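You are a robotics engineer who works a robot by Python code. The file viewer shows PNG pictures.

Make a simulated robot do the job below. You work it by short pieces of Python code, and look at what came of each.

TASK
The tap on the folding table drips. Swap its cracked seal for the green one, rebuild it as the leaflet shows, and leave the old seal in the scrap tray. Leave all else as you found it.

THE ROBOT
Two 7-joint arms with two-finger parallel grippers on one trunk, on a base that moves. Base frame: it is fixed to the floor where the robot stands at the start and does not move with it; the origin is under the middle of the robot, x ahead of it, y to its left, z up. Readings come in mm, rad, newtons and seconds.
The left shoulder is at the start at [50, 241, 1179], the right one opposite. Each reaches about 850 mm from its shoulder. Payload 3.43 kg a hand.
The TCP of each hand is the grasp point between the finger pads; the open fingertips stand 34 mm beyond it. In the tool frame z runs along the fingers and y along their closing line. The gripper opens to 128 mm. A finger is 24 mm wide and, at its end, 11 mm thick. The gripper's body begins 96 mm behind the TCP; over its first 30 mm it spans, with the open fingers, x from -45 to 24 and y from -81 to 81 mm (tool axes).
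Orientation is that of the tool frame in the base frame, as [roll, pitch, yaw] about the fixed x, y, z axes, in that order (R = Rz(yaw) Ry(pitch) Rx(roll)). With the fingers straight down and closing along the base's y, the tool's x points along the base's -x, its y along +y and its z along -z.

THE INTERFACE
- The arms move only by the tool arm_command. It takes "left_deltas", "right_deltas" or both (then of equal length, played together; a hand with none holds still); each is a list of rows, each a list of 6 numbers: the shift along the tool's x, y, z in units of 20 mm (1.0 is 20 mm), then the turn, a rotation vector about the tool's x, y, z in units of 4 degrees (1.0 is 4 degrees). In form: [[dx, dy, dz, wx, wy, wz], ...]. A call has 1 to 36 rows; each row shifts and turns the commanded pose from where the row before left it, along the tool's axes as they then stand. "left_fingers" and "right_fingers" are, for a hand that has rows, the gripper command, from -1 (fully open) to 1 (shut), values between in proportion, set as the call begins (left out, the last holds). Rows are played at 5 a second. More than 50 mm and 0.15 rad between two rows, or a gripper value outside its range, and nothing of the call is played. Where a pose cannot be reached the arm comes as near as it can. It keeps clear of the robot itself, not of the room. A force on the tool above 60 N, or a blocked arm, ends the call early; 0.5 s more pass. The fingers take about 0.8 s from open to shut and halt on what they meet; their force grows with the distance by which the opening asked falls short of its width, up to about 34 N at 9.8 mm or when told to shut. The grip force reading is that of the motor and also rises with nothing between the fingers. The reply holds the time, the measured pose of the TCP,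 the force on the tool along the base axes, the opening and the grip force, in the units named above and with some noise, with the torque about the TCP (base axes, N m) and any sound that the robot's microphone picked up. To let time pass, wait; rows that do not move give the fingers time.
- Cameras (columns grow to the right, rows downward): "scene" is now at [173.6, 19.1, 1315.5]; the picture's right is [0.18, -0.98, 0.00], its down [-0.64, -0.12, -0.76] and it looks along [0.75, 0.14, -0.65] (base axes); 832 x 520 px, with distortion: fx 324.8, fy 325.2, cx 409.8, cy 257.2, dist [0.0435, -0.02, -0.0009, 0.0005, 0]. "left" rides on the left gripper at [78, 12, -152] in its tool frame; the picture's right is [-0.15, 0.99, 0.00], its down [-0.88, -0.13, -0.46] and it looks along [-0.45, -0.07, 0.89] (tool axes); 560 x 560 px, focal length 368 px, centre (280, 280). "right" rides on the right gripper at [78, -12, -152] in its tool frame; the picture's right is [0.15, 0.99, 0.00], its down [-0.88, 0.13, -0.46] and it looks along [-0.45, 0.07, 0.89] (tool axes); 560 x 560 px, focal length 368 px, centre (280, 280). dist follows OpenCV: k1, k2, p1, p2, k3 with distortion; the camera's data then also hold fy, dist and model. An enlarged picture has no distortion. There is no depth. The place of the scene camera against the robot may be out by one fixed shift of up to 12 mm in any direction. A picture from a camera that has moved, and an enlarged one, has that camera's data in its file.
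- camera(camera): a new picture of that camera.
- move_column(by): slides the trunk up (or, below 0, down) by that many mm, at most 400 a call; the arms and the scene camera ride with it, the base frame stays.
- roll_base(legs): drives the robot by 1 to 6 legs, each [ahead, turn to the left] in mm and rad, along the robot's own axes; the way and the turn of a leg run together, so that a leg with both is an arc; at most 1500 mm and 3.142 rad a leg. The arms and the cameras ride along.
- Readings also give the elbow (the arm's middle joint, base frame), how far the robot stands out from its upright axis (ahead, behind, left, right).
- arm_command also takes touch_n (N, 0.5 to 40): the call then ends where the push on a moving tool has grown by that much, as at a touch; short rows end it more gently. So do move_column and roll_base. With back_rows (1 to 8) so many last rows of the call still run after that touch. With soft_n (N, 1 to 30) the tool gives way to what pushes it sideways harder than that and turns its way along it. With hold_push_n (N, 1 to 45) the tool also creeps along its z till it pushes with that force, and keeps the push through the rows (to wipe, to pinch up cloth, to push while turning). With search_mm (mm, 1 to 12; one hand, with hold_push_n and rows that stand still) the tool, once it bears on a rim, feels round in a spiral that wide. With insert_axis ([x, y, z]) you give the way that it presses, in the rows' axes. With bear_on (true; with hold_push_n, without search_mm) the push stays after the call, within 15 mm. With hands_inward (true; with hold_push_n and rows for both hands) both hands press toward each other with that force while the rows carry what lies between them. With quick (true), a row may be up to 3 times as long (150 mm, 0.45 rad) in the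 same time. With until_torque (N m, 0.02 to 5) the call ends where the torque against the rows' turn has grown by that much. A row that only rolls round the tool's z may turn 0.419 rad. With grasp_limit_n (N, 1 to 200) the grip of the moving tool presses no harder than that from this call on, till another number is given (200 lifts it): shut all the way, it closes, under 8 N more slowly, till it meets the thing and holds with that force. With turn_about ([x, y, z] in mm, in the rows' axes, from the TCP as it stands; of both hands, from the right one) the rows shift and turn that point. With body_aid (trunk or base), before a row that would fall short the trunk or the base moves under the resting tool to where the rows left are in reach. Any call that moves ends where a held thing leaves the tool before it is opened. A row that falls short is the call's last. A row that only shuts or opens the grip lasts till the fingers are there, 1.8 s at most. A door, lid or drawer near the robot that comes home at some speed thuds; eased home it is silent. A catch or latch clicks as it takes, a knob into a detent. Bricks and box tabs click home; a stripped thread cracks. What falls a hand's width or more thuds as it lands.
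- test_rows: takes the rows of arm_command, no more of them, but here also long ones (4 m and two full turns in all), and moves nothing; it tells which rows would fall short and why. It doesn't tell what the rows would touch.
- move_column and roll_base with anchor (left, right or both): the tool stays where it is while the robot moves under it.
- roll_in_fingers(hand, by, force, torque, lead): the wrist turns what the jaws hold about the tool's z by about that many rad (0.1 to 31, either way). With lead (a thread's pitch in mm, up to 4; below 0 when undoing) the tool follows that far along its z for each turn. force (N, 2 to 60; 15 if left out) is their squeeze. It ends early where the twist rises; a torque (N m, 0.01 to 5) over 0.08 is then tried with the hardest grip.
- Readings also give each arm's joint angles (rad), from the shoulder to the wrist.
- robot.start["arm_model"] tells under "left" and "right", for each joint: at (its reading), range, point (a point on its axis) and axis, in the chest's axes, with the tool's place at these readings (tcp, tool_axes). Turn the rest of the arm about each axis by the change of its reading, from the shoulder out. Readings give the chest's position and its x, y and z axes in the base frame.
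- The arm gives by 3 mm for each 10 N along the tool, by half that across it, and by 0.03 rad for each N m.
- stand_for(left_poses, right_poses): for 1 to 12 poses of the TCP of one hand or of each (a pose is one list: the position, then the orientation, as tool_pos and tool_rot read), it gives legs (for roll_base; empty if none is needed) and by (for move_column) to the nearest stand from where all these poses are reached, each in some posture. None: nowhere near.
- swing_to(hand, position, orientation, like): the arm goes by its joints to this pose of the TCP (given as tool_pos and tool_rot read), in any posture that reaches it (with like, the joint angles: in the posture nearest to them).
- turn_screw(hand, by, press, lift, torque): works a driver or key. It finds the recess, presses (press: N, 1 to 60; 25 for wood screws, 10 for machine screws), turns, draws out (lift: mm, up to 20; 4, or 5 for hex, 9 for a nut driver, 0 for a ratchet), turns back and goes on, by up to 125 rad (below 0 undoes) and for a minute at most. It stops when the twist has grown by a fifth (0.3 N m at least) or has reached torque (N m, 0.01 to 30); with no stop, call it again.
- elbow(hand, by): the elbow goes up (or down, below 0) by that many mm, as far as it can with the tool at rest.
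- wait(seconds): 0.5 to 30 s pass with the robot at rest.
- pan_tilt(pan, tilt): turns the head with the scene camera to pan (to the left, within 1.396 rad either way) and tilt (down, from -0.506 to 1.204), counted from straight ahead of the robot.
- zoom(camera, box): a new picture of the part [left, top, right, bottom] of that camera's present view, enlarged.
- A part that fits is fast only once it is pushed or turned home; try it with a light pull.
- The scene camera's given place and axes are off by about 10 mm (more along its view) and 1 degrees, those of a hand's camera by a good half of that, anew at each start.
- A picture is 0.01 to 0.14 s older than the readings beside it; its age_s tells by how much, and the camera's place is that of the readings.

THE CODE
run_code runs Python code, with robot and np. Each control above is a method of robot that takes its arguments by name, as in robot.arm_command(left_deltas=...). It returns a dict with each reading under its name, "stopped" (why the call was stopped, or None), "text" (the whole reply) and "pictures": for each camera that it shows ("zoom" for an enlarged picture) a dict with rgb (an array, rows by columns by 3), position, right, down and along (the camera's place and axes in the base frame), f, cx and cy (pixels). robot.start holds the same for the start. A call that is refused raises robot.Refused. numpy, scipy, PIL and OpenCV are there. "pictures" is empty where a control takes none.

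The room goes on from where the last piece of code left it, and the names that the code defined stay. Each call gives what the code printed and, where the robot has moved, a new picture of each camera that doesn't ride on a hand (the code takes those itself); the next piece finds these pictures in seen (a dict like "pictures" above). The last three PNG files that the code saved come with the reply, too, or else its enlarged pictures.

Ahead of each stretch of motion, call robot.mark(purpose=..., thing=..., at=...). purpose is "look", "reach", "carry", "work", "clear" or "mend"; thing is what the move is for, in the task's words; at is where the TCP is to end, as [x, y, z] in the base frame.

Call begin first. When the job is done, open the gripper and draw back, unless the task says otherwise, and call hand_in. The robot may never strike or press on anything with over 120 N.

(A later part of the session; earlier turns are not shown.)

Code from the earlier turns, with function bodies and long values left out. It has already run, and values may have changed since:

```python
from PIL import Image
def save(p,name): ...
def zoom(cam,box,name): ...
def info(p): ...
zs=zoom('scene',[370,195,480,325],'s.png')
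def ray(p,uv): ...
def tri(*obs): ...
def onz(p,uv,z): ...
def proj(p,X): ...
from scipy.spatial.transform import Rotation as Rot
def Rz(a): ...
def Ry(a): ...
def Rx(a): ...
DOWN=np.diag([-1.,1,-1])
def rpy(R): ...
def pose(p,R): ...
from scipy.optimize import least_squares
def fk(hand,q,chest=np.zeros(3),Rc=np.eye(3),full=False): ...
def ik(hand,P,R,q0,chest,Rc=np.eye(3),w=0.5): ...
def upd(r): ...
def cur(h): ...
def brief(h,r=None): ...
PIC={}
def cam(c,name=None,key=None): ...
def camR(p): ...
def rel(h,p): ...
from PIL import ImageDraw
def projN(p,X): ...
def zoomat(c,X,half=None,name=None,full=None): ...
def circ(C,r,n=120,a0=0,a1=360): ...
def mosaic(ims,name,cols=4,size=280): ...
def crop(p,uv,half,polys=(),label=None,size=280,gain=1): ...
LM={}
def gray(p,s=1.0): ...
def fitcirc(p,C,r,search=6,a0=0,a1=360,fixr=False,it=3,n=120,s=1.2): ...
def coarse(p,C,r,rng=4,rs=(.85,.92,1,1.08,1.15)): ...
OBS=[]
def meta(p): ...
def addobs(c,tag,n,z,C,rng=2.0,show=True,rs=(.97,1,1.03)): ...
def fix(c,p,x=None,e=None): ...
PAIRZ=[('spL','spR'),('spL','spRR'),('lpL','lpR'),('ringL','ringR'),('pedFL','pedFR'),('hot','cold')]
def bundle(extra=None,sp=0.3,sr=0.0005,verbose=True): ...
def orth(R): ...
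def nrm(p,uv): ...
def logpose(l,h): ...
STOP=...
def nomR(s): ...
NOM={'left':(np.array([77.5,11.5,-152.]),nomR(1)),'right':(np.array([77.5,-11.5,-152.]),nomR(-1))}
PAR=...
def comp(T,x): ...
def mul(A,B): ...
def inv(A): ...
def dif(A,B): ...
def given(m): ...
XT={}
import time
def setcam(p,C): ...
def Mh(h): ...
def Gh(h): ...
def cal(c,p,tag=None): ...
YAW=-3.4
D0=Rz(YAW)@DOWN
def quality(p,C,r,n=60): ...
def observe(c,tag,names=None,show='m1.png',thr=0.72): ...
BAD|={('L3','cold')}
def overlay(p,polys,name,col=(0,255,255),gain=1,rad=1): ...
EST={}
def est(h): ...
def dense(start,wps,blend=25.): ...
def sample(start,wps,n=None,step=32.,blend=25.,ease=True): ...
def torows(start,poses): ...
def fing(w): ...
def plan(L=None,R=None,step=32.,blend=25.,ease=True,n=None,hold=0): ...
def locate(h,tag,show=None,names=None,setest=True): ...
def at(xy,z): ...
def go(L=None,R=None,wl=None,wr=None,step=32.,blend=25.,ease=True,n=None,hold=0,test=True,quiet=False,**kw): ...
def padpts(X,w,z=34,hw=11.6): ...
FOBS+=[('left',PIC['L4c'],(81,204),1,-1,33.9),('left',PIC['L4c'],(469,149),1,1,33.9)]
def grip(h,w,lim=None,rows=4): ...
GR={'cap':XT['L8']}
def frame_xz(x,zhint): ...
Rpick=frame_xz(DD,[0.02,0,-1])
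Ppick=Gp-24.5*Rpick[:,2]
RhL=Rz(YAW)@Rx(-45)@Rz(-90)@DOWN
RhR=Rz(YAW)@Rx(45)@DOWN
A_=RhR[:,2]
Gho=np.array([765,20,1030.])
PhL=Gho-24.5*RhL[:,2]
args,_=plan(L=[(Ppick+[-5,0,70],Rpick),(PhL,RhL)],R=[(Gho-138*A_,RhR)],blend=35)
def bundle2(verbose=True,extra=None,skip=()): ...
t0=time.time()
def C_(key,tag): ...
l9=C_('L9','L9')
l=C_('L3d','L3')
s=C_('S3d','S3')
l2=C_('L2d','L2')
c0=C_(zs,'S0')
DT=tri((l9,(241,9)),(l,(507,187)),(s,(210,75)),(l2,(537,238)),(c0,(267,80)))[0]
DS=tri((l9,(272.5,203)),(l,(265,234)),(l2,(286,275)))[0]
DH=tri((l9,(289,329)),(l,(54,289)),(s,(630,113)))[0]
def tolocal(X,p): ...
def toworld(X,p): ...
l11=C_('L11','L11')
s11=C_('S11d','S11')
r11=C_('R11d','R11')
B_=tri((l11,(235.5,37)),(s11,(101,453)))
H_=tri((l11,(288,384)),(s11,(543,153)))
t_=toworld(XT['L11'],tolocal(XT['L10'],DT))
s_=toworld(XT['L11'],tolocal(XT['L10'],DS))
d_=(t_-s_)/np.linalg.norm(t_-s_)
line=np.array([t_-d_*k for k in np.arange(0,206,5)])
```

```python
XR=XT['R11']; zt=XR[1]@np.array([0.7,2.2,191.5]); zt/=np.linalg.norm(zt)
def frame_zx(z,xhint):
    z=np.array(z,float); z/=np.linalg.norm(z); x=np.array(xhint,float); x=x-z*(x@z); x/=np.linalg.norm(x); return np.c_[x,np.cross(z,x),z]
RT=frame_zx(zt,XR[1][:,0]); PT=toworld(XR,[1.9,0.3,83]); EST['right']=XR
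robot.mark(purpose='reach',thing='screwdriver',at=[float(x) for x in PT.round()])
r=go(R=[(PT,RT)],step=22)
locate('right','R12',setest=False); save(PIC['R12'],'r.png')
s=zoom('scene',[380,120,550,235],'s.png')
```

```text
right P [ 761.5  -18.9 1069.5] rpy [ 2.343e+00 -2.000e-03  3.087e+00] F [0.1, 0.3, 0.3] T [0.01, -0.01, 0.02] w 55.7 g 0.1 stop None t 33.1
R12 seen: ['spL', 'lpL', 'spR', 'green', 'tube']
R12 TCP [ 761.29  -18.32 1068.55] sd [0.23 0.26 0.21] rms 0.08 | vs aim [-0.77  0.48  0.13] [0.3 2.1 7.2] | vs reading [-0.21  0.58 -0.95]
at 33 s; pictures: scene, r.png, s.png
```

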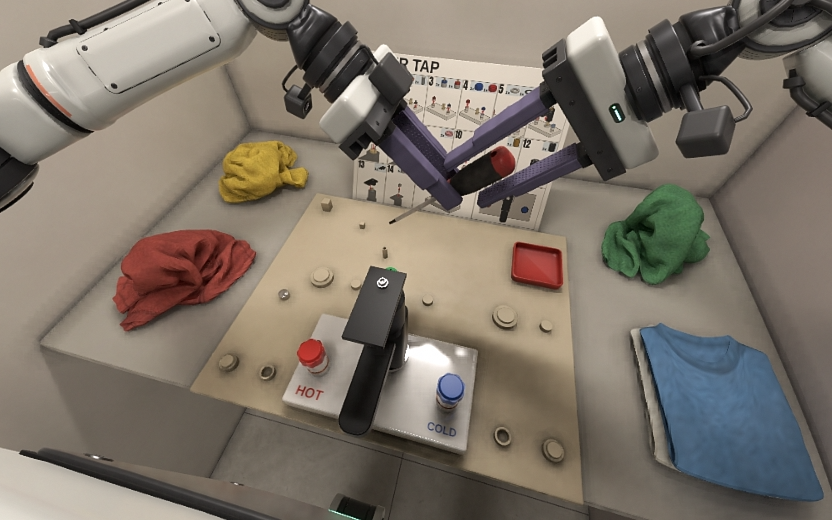

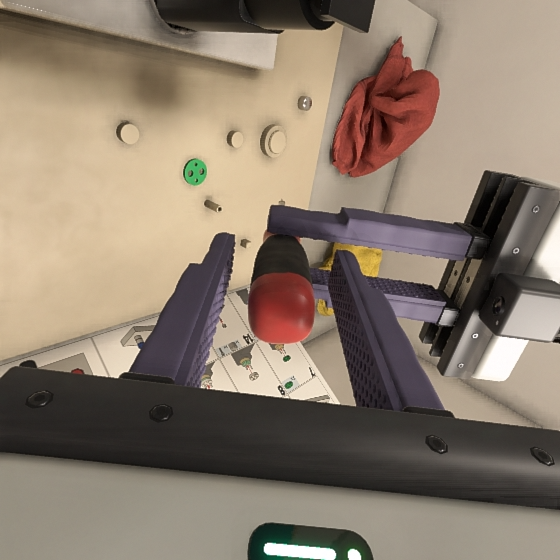

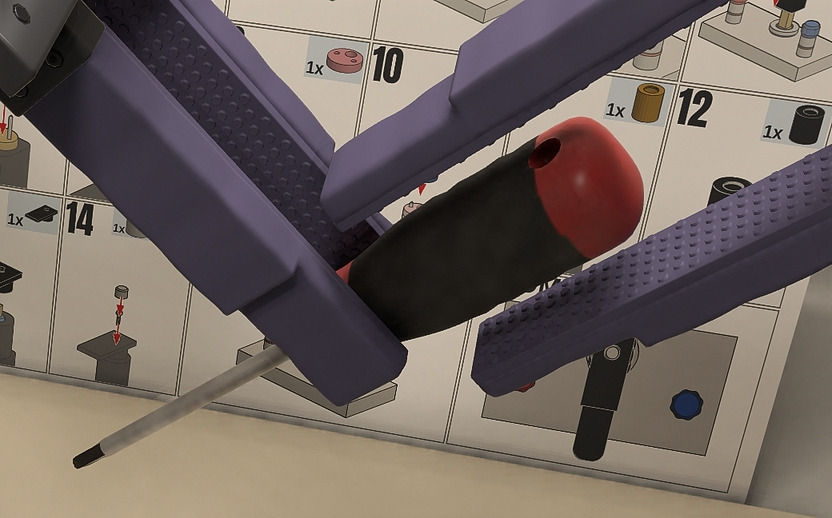

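```python
grip('right',0,rows=1); brief('left')
robot.mark(purpose='clear',thing='screwdriver',at=[640,250,1070])
grip('left',50,rows=1); brief('right')
locate('left','L13',setest=False); locate('right','R13',setest=False)
PIC['L13a']=zoom('left',[190,0,310,120],'l.png'); PIC['R13a']=zoom('right',[215,215,355,355],'r.png'); PIC['S13a']=zoom('scene',[380,120,550,235],'s.png')
```

```text
right P [ 761.6  -19.4 1069.6] rpy [ 2.344e+00 -2.000e-03  3.087e+00] F [0.2, -0.6, 0.8] T [0.0, 0.03, 0.05] w 28.8 g 33.8 stop None t 33.9
left P [ 766.6   35.7 1047.8] rpy [-3.136  0.788  1.512] F [-0.1, 0.0, -0.1] T [-0.06, -0.01, -0.04] w 27.1 g 34.5 stop None t 33.9
left P [ 766.7   35.8 1047.7] rpy [-3.136  0.788  1.512] F [-0.1, -0.7, 0.2] T [-0.02, 0.0, -0.01] w 50.2 g 0.1 stop None t 34.4
right P [ 761.7  -19.2 1069.9] rpy [ 2.344e+00 -2.000e-03  3.087e+00] F [-0.2, 0.0, 0.3] T [-0.04, 0.02, 0.0] w 28.8 g 34.1 stop None t 34.4
L13 seen: ['ringR']
L13 TCP [ 766.5    35.25 1047.22] sd [0.31 0.32 0.55] rms 0.01 | vs aim [ 0.47 -2.04 -0.1 ] [-1.3  5.4 -3.3] | vs reading [-0.2  -0.55 -0.48]
R13 seen: ['spL', 'lpL', 'spR', 'green', 'tube']
R13 TCP [ 761.52  -18.76 1069.37] sd [0.23 0.26 0.2 ] rms 0.08 | vs aim [-0.54  0.05  0.95] [-2.2  2.6  6.9] | vs reading [-0.18  0.44 -0.53]
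at 34 s; pictures: scene, l.png, r.png, s.png
```

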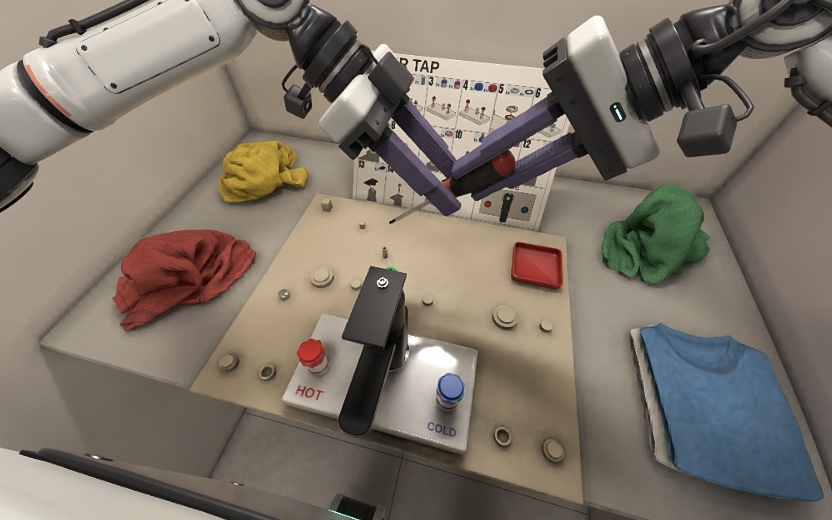

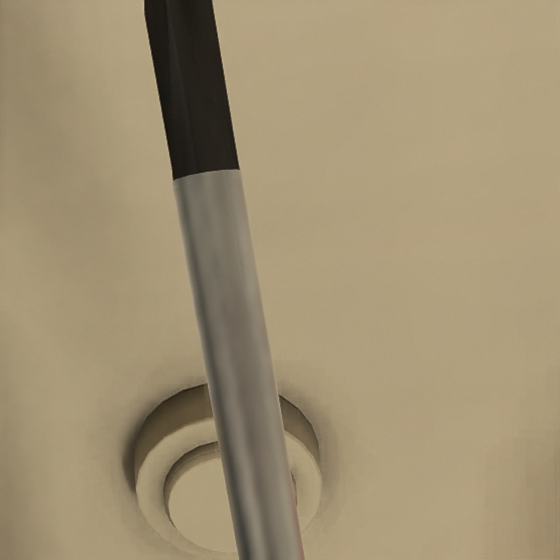

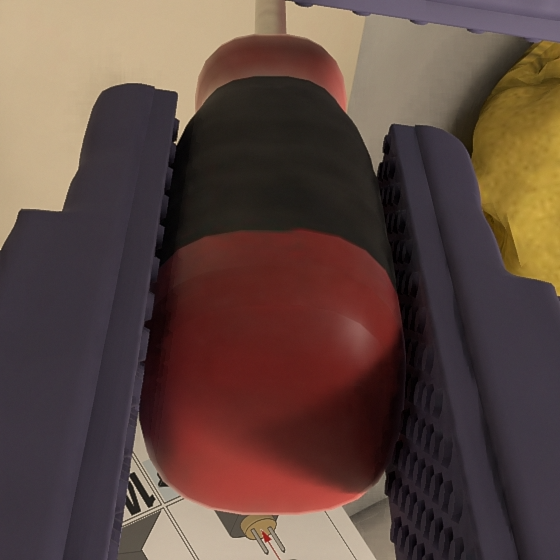

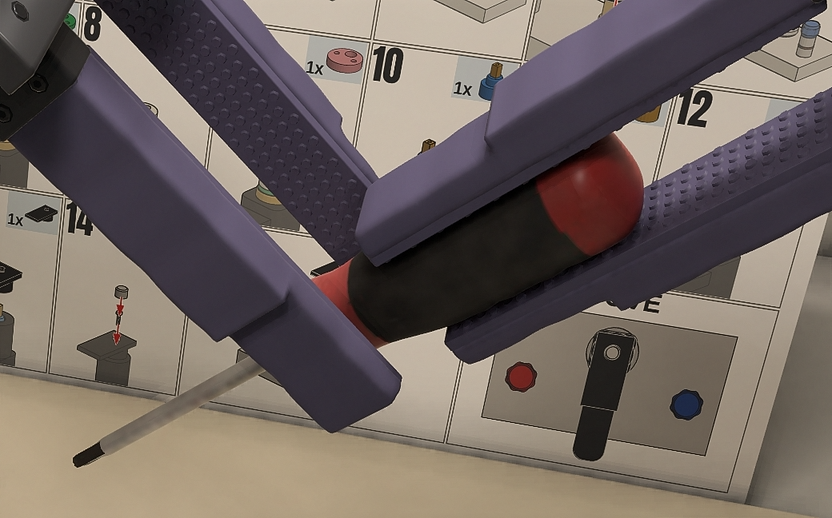

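```python
GR['hoL']=XT['L13']; GR['hoR']=XT['R13']
a=C_('L3c','L3'); s=C_('S3d','S3'); a4=C_('L4c','L4')
print('cap',tri((a,(281,322)),(s,(329,407)),(a4,(290,219))))
BL=tri((a,(537,440)),(s,(271,343)))[0]; BR=tri((a,(205,504)),(s,(450,379)),(a4,(128,383)))[0]; print(BL,BR)
AX=np.array([618.2,76.1]); s7=C_('S7c','S3')
for z in(1019,1021,1023): print(onz(s7,(393,247),z))
def handcloud(w,tool=0):
    pts=[]
    for sy in(-1,1):
        for z in np.arange(-96,35,10):
            for x in(-12,12):
                for y in(w/2,w/2+(11 if z>10 else 18)): pts.append([x,sy*y,z])
    for z in(-96,-125,-160):
        for x in(-45,-10,28):
            for y in np.arange(-100,101,20): pts.append([x,y*(.81 if z==-96 else 1),z])
    for x in(55,80,105):
        for y in(-35,0,35):
            for z in(-135,-165,-195): pts.append([x,y,z])
    for z in(-190,-220,-250,-280):
        for t in np.arange(0,6.28,.8): pts.append([48*np.cos(t),48*np.sin(t),z])
    if tool: pts+=[[0,0,z] for z in np.arange(30,tool+1,8)]
    return np.array(pts,float)
from scipy.spatial import cKDTree
def gap(PL,PR,wl,wr,tool=175):
    a=handcloud(wl); b=handcloud(wr,tool)
    return [round(float(cKDTree(a@L[1].T+L[0]).query(b@R[1].T+R[0])[0].min())) for L,R in zip(PL,PR)]
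def run2(PL=None,PR=None,wl=None,wr=None,**kw):
    args={}; n=max(len(PL or []),len(PR or []))
    for h,P in(('left',PL),('right',PR)):
        if P: args[h+'_deltas']=torows(est(h),list(P)+[P[-1]]*(n-len(P)))
    t=robot.test_rows(**args)['text']
    if 'every row is in reach' not in t: raise RuntimeError('TEST: '+t)
    if wl is not None: args['left_fingers']=fing(wl)
    if wr is not None: args['right_fingers']=fing(wr)
    r=upd(robot.arm_command(**args,**kw))
    for h,P in(('left',PL),('right',PR)):
        if P:
            if r['stopped'] is None: EST[h]=P[-1]
            else: EST.pop(h,None)
            brief(h)
    if r.get('heard'): print('heard',r['heard'])
    return r
def avg(A,B): return ((A[0]+B[0])/2,orth(A[1]+B[1]))
EST['left']=avg(XT['L13'],EST['left']); EST['right']=avg(XT['R13'],EST['right'])
LPARK=(np.array([630,250,1060.]),Rz(YAW)@Rx(-20)@DOWN)
PL=sample(est('left'),[(PhL-75*RhL[:,2],RhL),LPARK],blend=35)
PR=[est('right')]*6+sample(est('right'),[([730,5,1195],Rz(YAW)@Rx(25)@DOWN),(at(AX,1218),D0)],blend=50)
n=max(len(PL),len(PR)); PL+= [PL[-1]]*(n-len(PL)); print(n,gap(PL,PR,50,29)); print([toworld(p,[0,0,175]).round(0).tolist() for p in PR[5:]])
print(robot.test_rows(left_deltas=torows(est('left'),PL),right_deltas=torows(est('right'),PR))['text'])
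```

```text
cap (array([ 617.9,   76.1, 1024.6]), [0.2, 0.3, 0.1])
[ 639.7   95.3 1013.6] [ 637.5   54.2 1013.3]
[ 620.5   75.7 1019. ]
[ 619.2   75.3 1021. ]
[ 617.9   74.8 1023. ]
21 [15, 15, 15, 23, 46, 58, 66, 73, 72, 71, 75, 74, 72, 75, 83, 75, 74, 77]
[[769.0, 106.0, 947.0], [767.0, 105.0, 950.0], [763.0, 103.0, 960.0], [757.0, 98.0, 976.0], [750.0, 92.0, 995.0], [741.0, 87.0, 1013.0], [726.0, 82.0, 1027.0], [706.0, 79.0, 1034.0], [682.0, 79.0, 1035.0], [659.0, 78.0, 1037.0], [637.0, 77.0, 1040.0], [624.0, 76.0, 1042.0], [618.0, 76.0, 1043.0]]
Traceback (most recent call last):
  File "code44", line 50, in <module>
    print(robot.test_rows(left_deltas=torows(est('left'),PL),right_deltas=torows(est('right'),PR))['text'])
          ~~~~~~~~~~~~~~~^^^^^^^^^^^^^^^^^^^^^^^^^^^^^^^^^^^^^^^^^^^^^^^^^^^^^^^^^^^^^^^^^^^^^^^^^
Refused: give rows for one hand, or as many for the one as for the other
at 34 s; pictures: none, as the robot has not moved
```

```python
def locate_scene(tag,names=None):
    observe('scene',tag,names=names,show=None); obs=[o for o in OBS if o[1]==tag]; g=given(PIC[tag])
    def f(x):
        C=comp(g,PAR['scene']+x); r=[x/np.r_[[.6]*3,[.002]*3]]
        for o in obs:
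            c=C[1].T@(LM[o[2]]-C[0]); r.append((c[:2]/c[2]-nrm(o[3],o[4]))*o[3]['f']/.35)
        return np.concatenate(r)
    s=least_squares(f,np.zeros(6),x_scale=np.r_[[1]*3,[.003]*3],loss='soft_l1',f_scale=1.5); PAR['t_'+tag]=s.x.copy()
    print(tag,s.x[:3].round(2),(s.x[3:]*1000).round(1))
robot.mark(purpose='reach',thing='lever screw',at=[618,76,1218])
r=run2(PL,PR)
locate('left','L14',setest=False); locate('right','R14',setest=False); locate_scene('S14')
for c,t,n in(('left','L14','l.png'),('right','R14','r.png'),('scene','S14','s.png')):
    PIC[t+'a']=zoomat(c,at(AX,1032),full=C_(t,t),name=n)
```

```text
left P [ 631.1  250.5 1061.3] rpy [-2.794e+00  1.000e-03  3.077e+00] F [0.2, -0.7, -0.6] T [-0.01, 0.01, -0.02] w 50.2 g 0.0 stop None t 39.0
right P [ 617.5   76.9 1218.8] rpy [3.139e+00 1.000e-03 3.083e+00] F [1.0, 0.9, -0.4] T [-0.04, -0.02, 0.02] w 28.8 g 34.0 stop None t 39.0
L14 seen: ['spL', 'lpR', 'ringL', 'pedFL', 'ringR', 'pedFR', 'hot', 'cold', 'green', 'tube']
L14 TCP [ 629.4   251.28 1061.49] sd [0.1  0.09 0.09] rms 0.62 | vs aim [-0.6   1.28  1.49] [ 3.4 -3.9 -3.3] | vs reading [-1.7   0.78  0.19]
R14 seen: ['spL', 'lpL', 'spR', 'lpR', 'spRR', 'ringL', 'pedFL', 'ringR', 'pedFR', 'hot', 'cold']
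R14 TCP [ 617.78   76.2  1217.88] sd [0.17 0.18 0.08] rms 0.17 | vs aim [-0.42  0.1  -0.12] [ 0.7 -2.2 -0.3] | vs reading [ 0.28 -0.7  -0.92]
S14 seen: ['spL', 'lpL', 'spR', 'lpR', 'spRR', 'ringL', 'pedFL', 'ringR', 'pedFR', 'cold', 'tube']
S14 [-0.15 -0.02 -0.18] [ 0.1  0.1 -0. ]
at 39 s; pictures: scene, l.png, r.png, s.png
```

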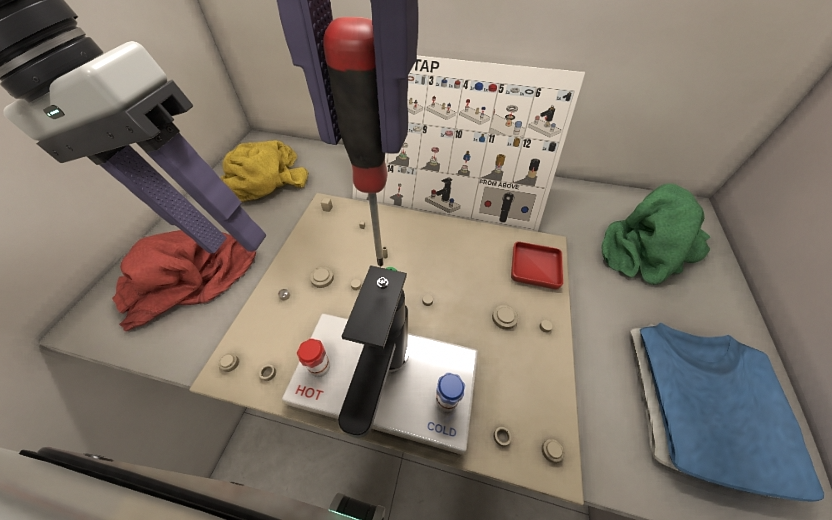

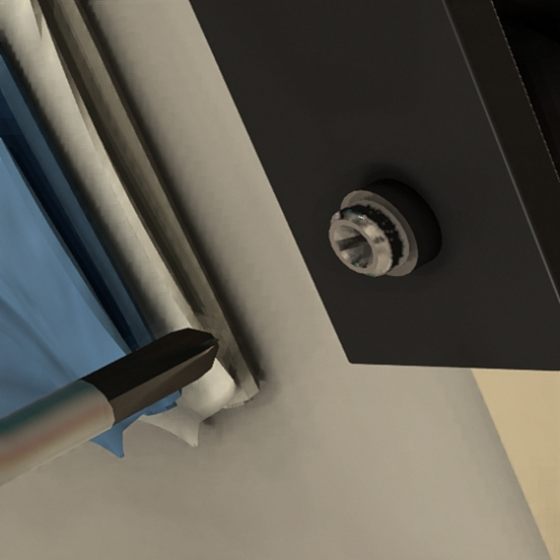

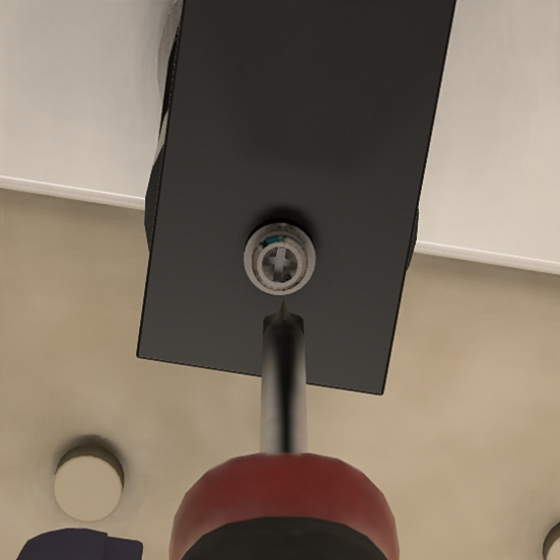

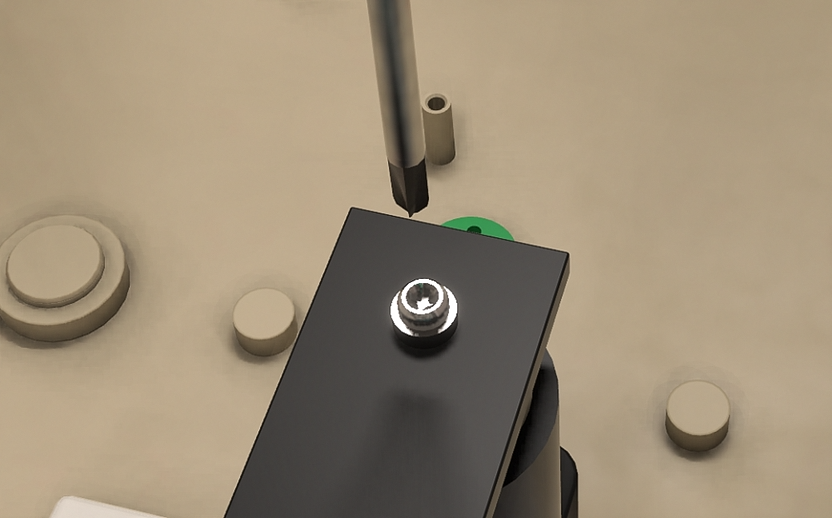

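```python
BAD|={('L14','cold'),('L14','hot')}
bundle2(0)
l=C_('L14a','L14'); r_=C_('R14a','R14'); s=C_('S14a','S14')
SH=tri((l,(352.5,247)),(r_,(280.5,264.5)),(s,(423,294.5))); print('head',SH)
TP=tri((l,(218,341)),(s,(410.5,215)),(r_,(283.5,300))); print('tip',TP,tolocal(XT['R14'],TP[0]).round(1))
print('shaft',tolocal(XT['R14'],tri((l,(95,403)),(s,(407,170)))[0]))
print('boss',tri((l,(379,233)),(r_,(280,259)),(s,(424,311))))
print('plate',tri((l,(351,363)),(r_,(137,356)),(s,(569,253))),tri((r_,(383,394)),(s,(351,208))))
print(XT['R14'])
```

```text
head (array([ 618.7,   75.8, 1021.5]), [0.1, 0.3, 0.3])
tip (array([ 619.8,   76.6, 1042.9]), [1.0, 0.3, 1.3]) [ -1.5   0.3 175.2]
shaft [ -1.60605052  -0.45065759 160.50421535]
boss (array([ 618.6,   75.7, 1017. ]), [0.1, 0.1, 0.1])
plate (array([ 638.1,   53.7, 1012.9]), [0.1, 0.3, 0.2]) (array([ 640.4,   95.1, 1013.4]), [0.1, 0.1])
(array([ 617.8224595 ,   76.13849499, 1218.1003439 ]), array([[-0.99821455,  0.05967794,  0.00249995],
       [ 0.0596813 ,  0.99821665,  0.00129099],
       [-0.00241844,  0.00143789, -0.99999604]]))
at 39 s; pictures: none, as the robot has not moved
```

```python
AX=np.array([618.65,75.75]); TIPR=np.array([-1.4,0.2,175.2])
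EST['right']=avg(XT['R14'],EST['right'])
Pt=at(AX,1026.5)-D0@TIPR
go(R=[(Pt,D0)],step=10)
robot.mark(purpose='work',thing='lever screw',at=[float(x) for x in Pt.round()])
r=upd(robot.turn_screw(hand='right',by=-19,press=10,lift=4)); EST.pop('right',None); print(r['text'])
for c,t,n in(('left','L14','l.png'),('scene','S14','s.png')):
    PIC[t+'b']=zoomat(c,at(AX,1032),full=C_(t,t),name=n)
```

```text
right P [ 617.4   76.1 1201.7] rpy [3.141e+00 3.000e-03 3.083e+00] F [0.1, -0.6, -0.4] T [0.0, 0.01, -0.01] w 28.8 g 33.6 stop None t 40.1
clock: 106.5
left_tool_pos: [630.9, 250.7, 1061.4]
left_tool_rot: [-2.794, 0.001, 3.077]
left_contact_force: [-0.3, -0.8, -0.2]
left_ft_torque: [-0.03, 0.02, 0.03]
left_gripper_width: 50.2
left_gripper_force: 0.1
left_joint angles: [1.597, 1.412, -1.229, 2.171, 2.028, -1.613, 0.831]
left_elbow: [431.0, 533.3, 1190.7]
right_tool_pos: [617.8, 75.5, 1200.6]
right_tool_rot: [-3.136, -0.009, -2.362]
right_contact_force: [-0.2, 0.1, -1.4]
right_ft_torque: [0.03, 0.01, 0.06]
right_gripper_width: 28.8
right_gripper_force: 34.0
right_joint angles: [1.986, -0.162, -1.169, 1.293, -1.234, 1.988, -2.372]
right_elbow: [593.5, -190.1, 1310.2]
trunk travel left (down, up): [-354.0, 47.0]
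robot x, y, heading: [280.4, -3.3, -0.061]
stands out: [397.0, 280.0, 609.0, 299.0]
chest position: [280.7, -3.1, 1182.5]
chest axes: [[0.9982, -0.0604, -0.0001], [0.0604, 0.9982, 0.0], [0.0001, 0.0, 1.0]]
head pan, tilt: [0.25, 0.901]
turned: -18.448
at 107 s; pictures: scene, l.png, s.png
```

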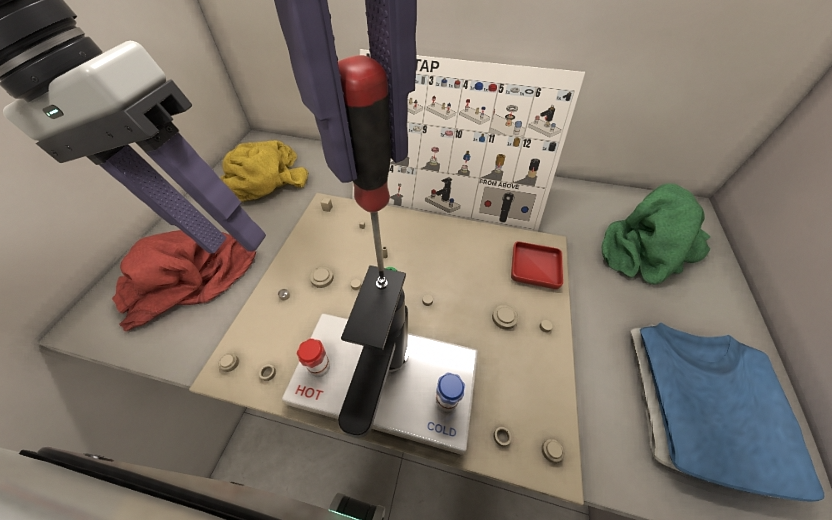

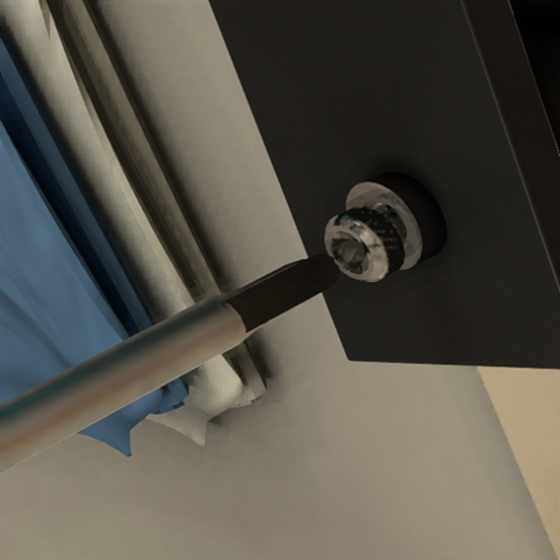

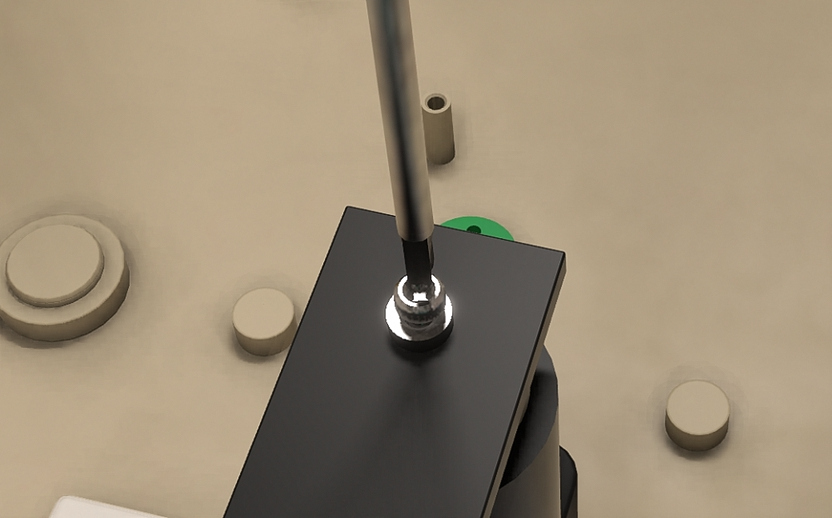

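```python
locate_scene('S15'); 
def resid(tag):
    for o in OBS:
        if o[1]==tag:
            p=cal(o[0],o[3],tag); X=onz(p,o[4],LM[o[2]][2]); oo,d=ray(p,o[4]); X=oo+d*(LM[o[2]][2]-oo[2])/d[2]; print('  ',o[2],(X-LM[o[2]])[:2].round(2),end='')
    print()
resid('S15'); resid('S14')
l=C_('L14b','L14'); s=C_('S14b','S15')
print('head',tri((l,(349,251)),(s,(419.5,291))),'boss',tri((l,(384,228)),(s,(419,315))))
print('plate',tri((l,(348,359)),(s,(565,253))))
S3c=C_('S3','S3'); print('wall',onz(S3c,(38,344),786),onz(S3c,(249,131),786),onz(S3c,(712,195),786))
```

```text
S15 seen: ['spL', 'lpL', 'spR', 'lpR', 'spRR', 'ringL', 'pedFL', 'ringR', 'pedFR', 'cold', 'tube']
S15 [ 0.02 -0.09 -0.05] [ 0.1 -0.1  0.1]
   spL [ 0.06 -0.06]   lpL [-0.01 -0.13]   spR [ 0.04 -0.01]   lpR [-0.1   0.04]   spRR [0.03 0.07]   ringL [-0.01  0.04]   pedFL [-0.02  0.04]   ringR [ 0.01 -0.01]   pedFR [ 0.04 -0.05]   cold [-0.06  0.04]   tube [ 0.05 -0.05]
   spL [ 0.05 -0.05]   lpL [-0.02 -0.15]   spR [0.04 0.  ]   lpR [-0.09  0.05]   spRR [0.03 0.06]   ringL [-0.01  0.04]   pedFL [0.01 0.04]   ringR [ 0.02 -0.03]   pedFR [ 0.04 -0.05]   cold [-0.06  0.03]   tube [ 0.01 -0.02]
head (array([ 618.9,   76.1, 1022.3]), [0.1, 0.1]) boss (array([ 618.1,   76.3, 1016.5]), [0.2, 0.2])
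plate (array([ 637.5,   54.2, 1013.4]), [0.2, 0.2])
wall [542.2 649.8 786. ] [1194.   617.7  786. ] [1143.7 -568.3  786. ]
at 107 s; pictures: 349_zoom.png, 350_zoom.png, 351_zoom.png
```

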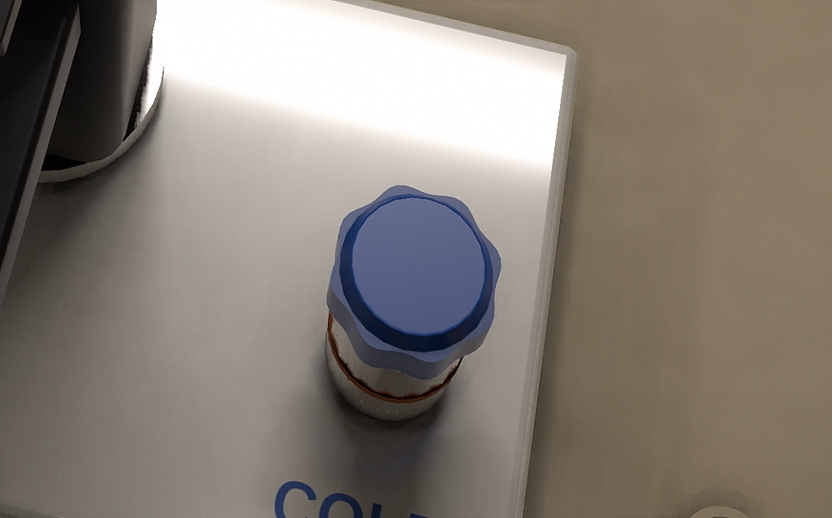

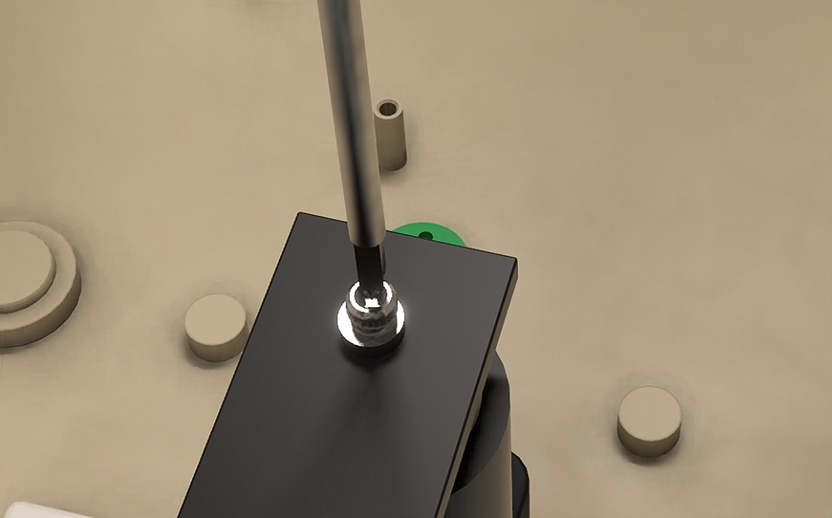

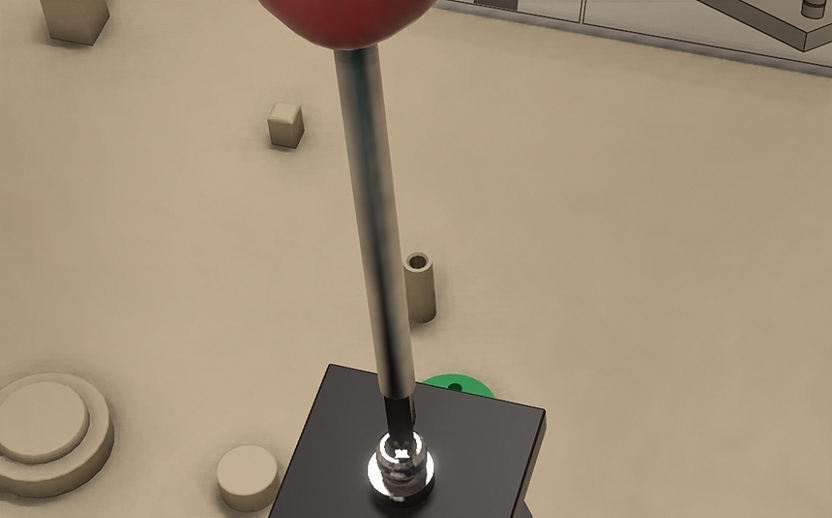

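```python
ims=[crop(PIC['L14a'],(380,235),90,size=420,gain=2),crop(PIC['L14b'],(380,235),90,size=420,gain=2),crop(PIC['S14a'],(422,305),60,size=420,gain=1.5),crop(PIC['S14b'],(422,305),60,size=420,gain=1.5)]
mosaic(ims,'m1.png',2,420)
print(meta(PIC['L14a']),meta(PIC['L14b']))
```

```text
{'position': array([ 555.8,  317.9, 1200.3]), 'right': array([ 0.2062,  0.9183, -0.3378]), 'down': array([ 0.8783, -0.0216,  0.4775]), 'along': array([ 0.4312, -0.3952, -0.8111]), 'f': 2239.7, 'cx': 1607.0, 'cy': 420.0, 'age_s': 0.111} {'position': array([ 555.7,  318.2, 1200.3]), 'right': array([ 0.2064,  0.9179, -0.3389]), 'down': array([ 0.8785, -0.0214,  0.4772]), 'along': array([ 0.4307, -0.3963, -0.8108]), 'f': 2239.7, 'cx': 1607.0, 'cy': 420.0, 'age_s': 0.1}
at 107 s; pictures: m1.png
```

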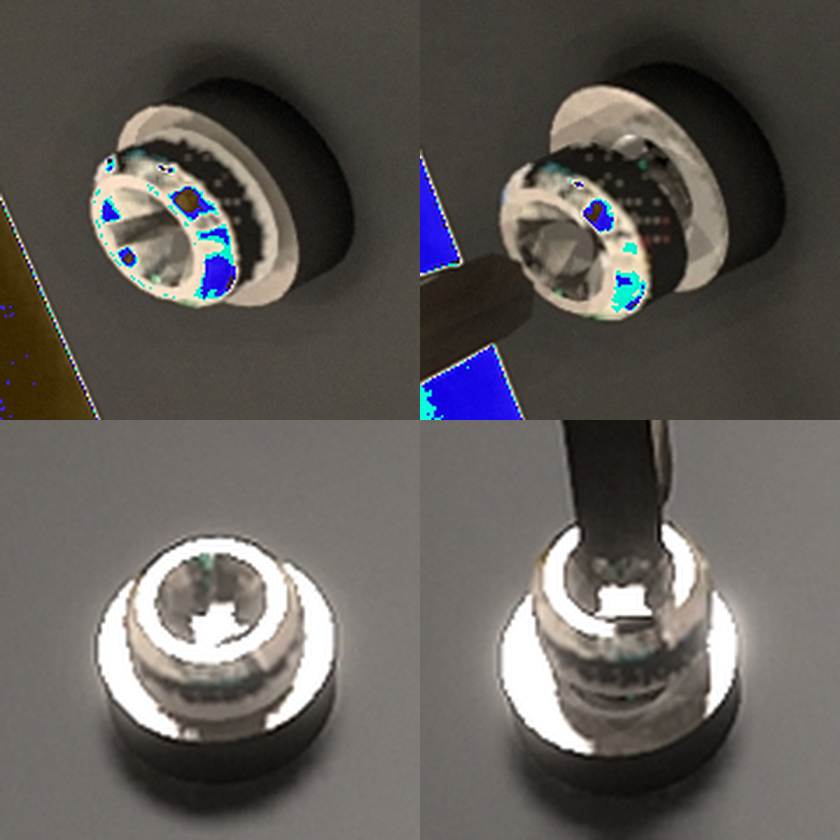

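```python
def crop(p,uv,half,polys=(),label=None,size=280,gain=1):
    im=Image.fromarray(np.clip(np.asarray(p['rgb'],float)*gain,0,255).astype(np.uint8)); u0,v0=int(uv[0]-half),int(uv[1]-half)
    im=im.crop((u0,v0,u0+2*half,v0+2*half)).resize((size,size),Image.LANCZOS); s=size/(2*half); d=ImageDraw.Draw(im)
    for pl in polys:
        for q in pl:
            x,y=(q[0]-u0)*s,(q[1]-v0)*s; d.ellipse([x-1,y-1,x+.3,y+.3],fill=(0,255,255))
    if label: d.text((3,3),label,fill=(255,255,0))
    return im
r=upd(robot.turn_screw(hand='right',by=-12.6,press=10,lift=4)); print(r['text'][-300:]); brief('right')
for c,t in(('left','L14'),('scene','S14')):
    PIC[t+'c']=zoomat(c,at(AX,1032),full=C_(t,t))
ims=[crop(PIC['L14b'],(380,235),90,size=420,gain=2),crop(PIC['L14c'],(380,235),90,size=420,gain=2),crop(PIC['S14b'],(422,305),60,size=420,gain=1.2),crop(PIC['S14c'],(422,305),60,size=420,gain=1.2)]
mosaic(ims,'m1.png',2,420)
```

```text
.0]
trunk travel left (down, up): [-354.0, 47.0]
robot x, y, heading: [280.4, -3.3, -0.061]
stands out: [399.0, 280.0, 609.0, 298.0]
chest position: [281.7, -2.6, 1182.3]
chest axes: [[0.9982, -0.0604, 0.0], [0.0604, 0.9982, 0.0001], [0.0, -0.0001, 1.0]]
head pan, tilt: [0.25, 0.901]
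turned: -12.497
right P [ 620.4   75.9 1201.5] rpy [ 3.14  -0.014 -2.381] F [-0.2, -0.3, -2.0] T [0.0, 0.02, 0.0] w 28.8 g 33.9 stop None t 142.6
at 143 s; pictures: scene, m1.png
```

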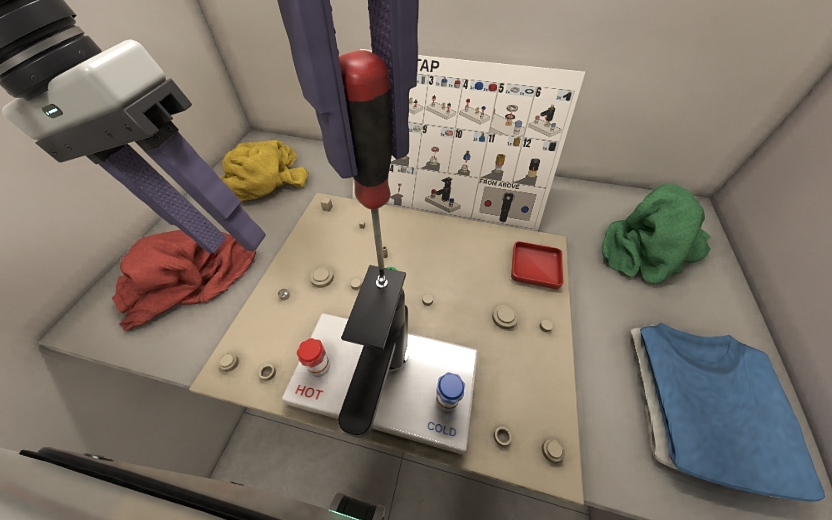

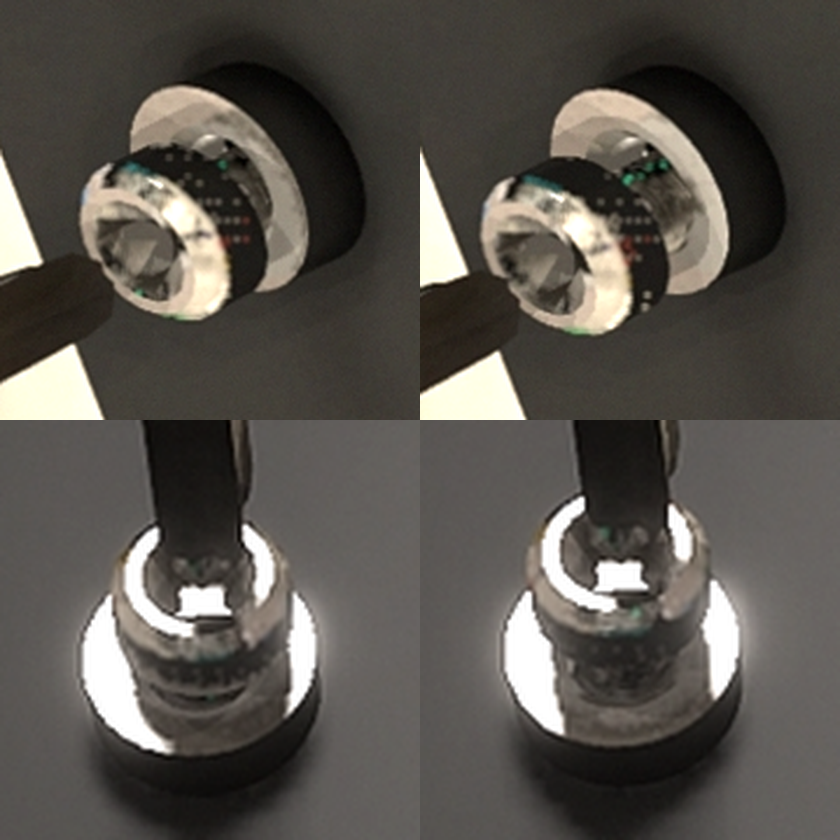

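```python
r=upd(robot.turn_screw(hand='right',by=-19,press=10,lift=4)); print(r['text'][-200:]); brief('right')
for c,t in(('left','L14'),('scene','S14')):
    PIC[t+'d']=zoomat(c,at(AX,1032),full=C_(t,t))
ims=[crop(PIC['L14c'],(380,235),90,size=420,gain=2),crop(PIC['L14d'],(380,235),90,size=420,gain=2),crop(PIC['S14c'],(422,305),60,size=420,gain=1.2),crop(PIC['S14d'],(422,305),60,size=420,gain=1.2)]
mosaic(ims,'m1.png',2,420)
```

```text
ds out: [394.0, 280.0, 609.0, 298.0]
chest position: [281.7, -2.4, 1181.9]
chest axes: [[0.9982, -0.0603, 0.0], [0.0603, 0.9982, 0.0], [0.0001, 0.0, 1.0]]
head pan, tilt: [0.25, 0.901]
turned: -16.074
right P [ 619.3   74.3 1202.8] rpy [ 3.137 -0.015 -2.551] F [-0.3, 0.4, -1.3] T [-0.01, -0.02, -0.01] w 28.8 g 33.6 stop None t 196.7
at 197 s; pictures: scene, m1.png
```

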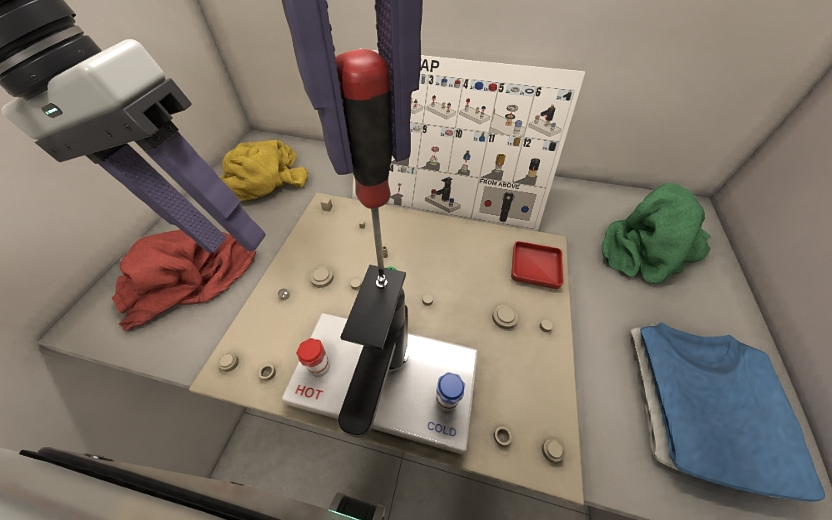

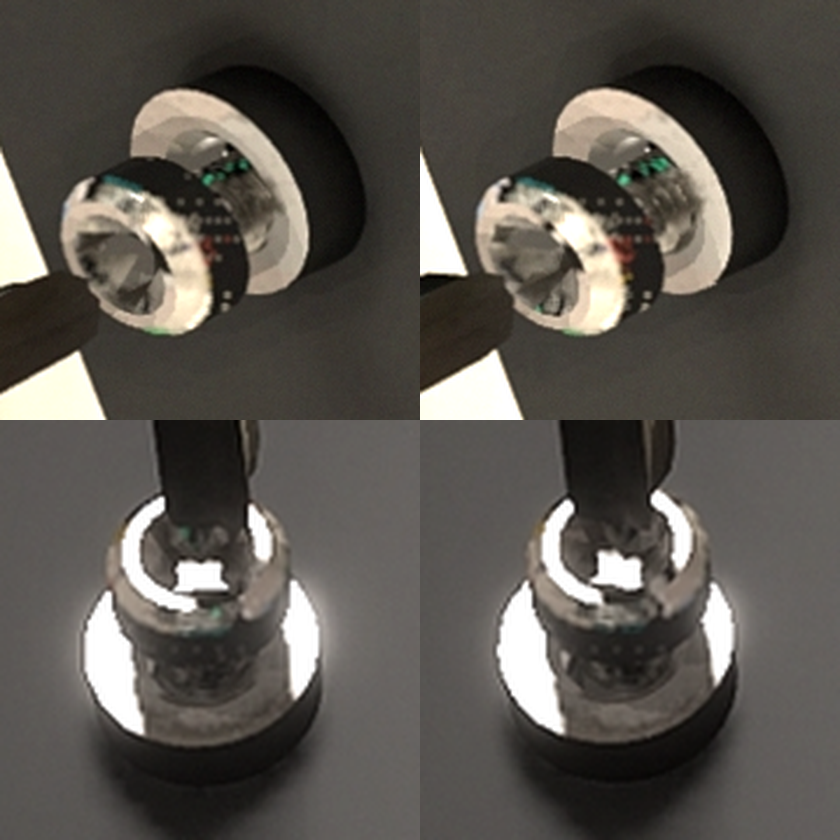

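```python
l=C_('L14d','L14'); s=C_('S14d','S15')
SH=tri((l,(290+(541-420)/2.333,145+259/2.333)),(s,(362+(617-420)/3.5,245+(550-420)/3.5))); print('head',SH)
RPARK=(np.array([640,-185,1075.]),Rz(YAW)@Rx(22)@DOWN)
c=cur('right'); EST['right']=c
PR=sample(c,[(c[0]+[0,0,28],c[1]),([630,-90,1215],Rz(YAW+15)@Rx(8)@DOWN),RPARK],blend=[14,60],step=36)
EST['left']=avg(XT['L14'],EST['left'])
PL=[est('left')]*8+sample(est('left'),[(at(AX+[0,30],1095),Rz(YAW)@Rx(-3)@DOWN),(at(AX,1075),D0)],blend=30)
n=max(len(PL),len(PR)); PL+=[PL[-1]]*(n-len(PL)); PR+=[PR[-1]]*(n-len(PR)); print(n,gap(PL,PR,50,29)); print([toworld(p,TIPR).round(0).tolist() for p in PR])
print(robot.test_rows(left_deltas=torows(est('left'),PL),right_deltas=torows(est('right'),PR))['text'])
```

```text
head (array([ 619. ,   76.3, 1023.7]), [0.1, 0.1])
17 [77, 90, 109, 132, 161, 191, 219, 244, 255, 248, 236, 221, 200, 173, 142, 121, 113]
[[618.0, 74.0, 1034.0], [618.0, 73.0, 1049.0], [618.0, 52.0, 1053.0], [620.0, 26.0, 1050.0], [621.0, -1.0, 1048.0], [623.0, -28.0, 1044.0], [626.0, -52.0, 1035.0], [628.0, -70.0, 1018.0], [632.0, -84.0, 996.0], [635.0, -93.0, 972.0], [639.0, -104.0, 948.0], [642.0, -112.0, 929.0], [644.0, -117.0, 918.0], [645.0, -119.0, 913.0], [645.0, -119.0, 913.0], [645.0, -119.0, 913.0], [645.0, -119.0, 913.0]]
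every row is in reach
at 197 s; pictures: scene
```

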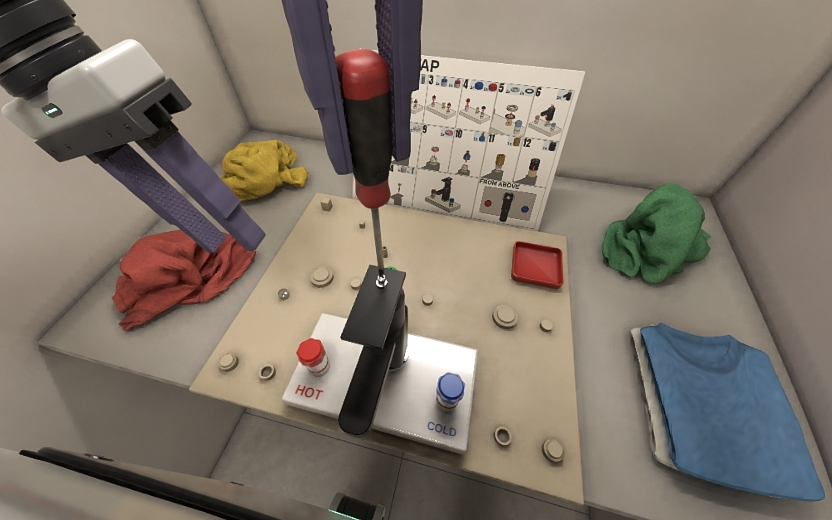

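```python
robot.mark(purpose='reach',thing='lever screw',at=[619,76,1053])
r=run2(PL,PR,wl=24)
locate('left','L16',setest=False); locate('right','R16',setest=False); locate_scene('S16')
for c,t,n in(('left','L16','l.png'),('right','R16','r.png'),('scene','S16','s.png')):
    PIC[t+'a']=zoomat(c,at(AX,1022),full=C_(t,t),name=n)
```

```text
left P [ 624.3  193.2 1076.1] rpy [-2.918e+00  2.000e-03  3.084e+00] F [-0.6, 0.5, -0.4] T [0.03, -0.04, -0.03] w 23.8 g 0.1 stop stopped in row 13 (right hand): the arm was blocked (forearm on something outside); the commanded pose is now the measured one t 199.7
right P [ 637.8 -159.  1107.6] rpy [ 2.818  0.007 -3.131] F [-0.7, -0.2, -1.0] T [-0.01, 0.0, -0.02] w 28.8 g 33.7 stop stopped in row 13 (right hand): the arm was blocked (forearm on something outside); the commanded pose is now the measured one t 199.7
L16 seen: ['lpL', 'spRR', 'ringL', 'pedFL', 'ringR', 'pedFR', 'hot']
L16 TCP [ 624.51  193.44 1076.25] sd [0.12 0.12 0.09] rms 0.31 | vs aim [0.21 0.24 0.15] [ 0.4  0.4 -0.8] | vs reading [0.21 0.24 0.15]
R16 seen: ['spL', 'lpL', 'spR', 'lpR', 'spRR', 'ringR', 'pedFR', 'hot', 'green', 'tube']
R16 TCP [ 637.98 -157.88 1107.57] sd [0.22 0.17 0.16] rms 0.6 | vs aim [ 0.18  1.12 -0.03] [-1.4 -1.1  1.9] | vs reading [ 0.18  1.12 -0.03]
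S16 seen: ['spL', 'lpL', 'spR', 'lpR', 'ringL', 'pedFL', 'ringR', 'pedFR', 'hot', 'cold', 'tube']
S16 [-0.6   0.15 -0.28] [ 0.5 -0.1 -0.6]
at 200 s; pictures: scene, l.png, r.png, s.png
```

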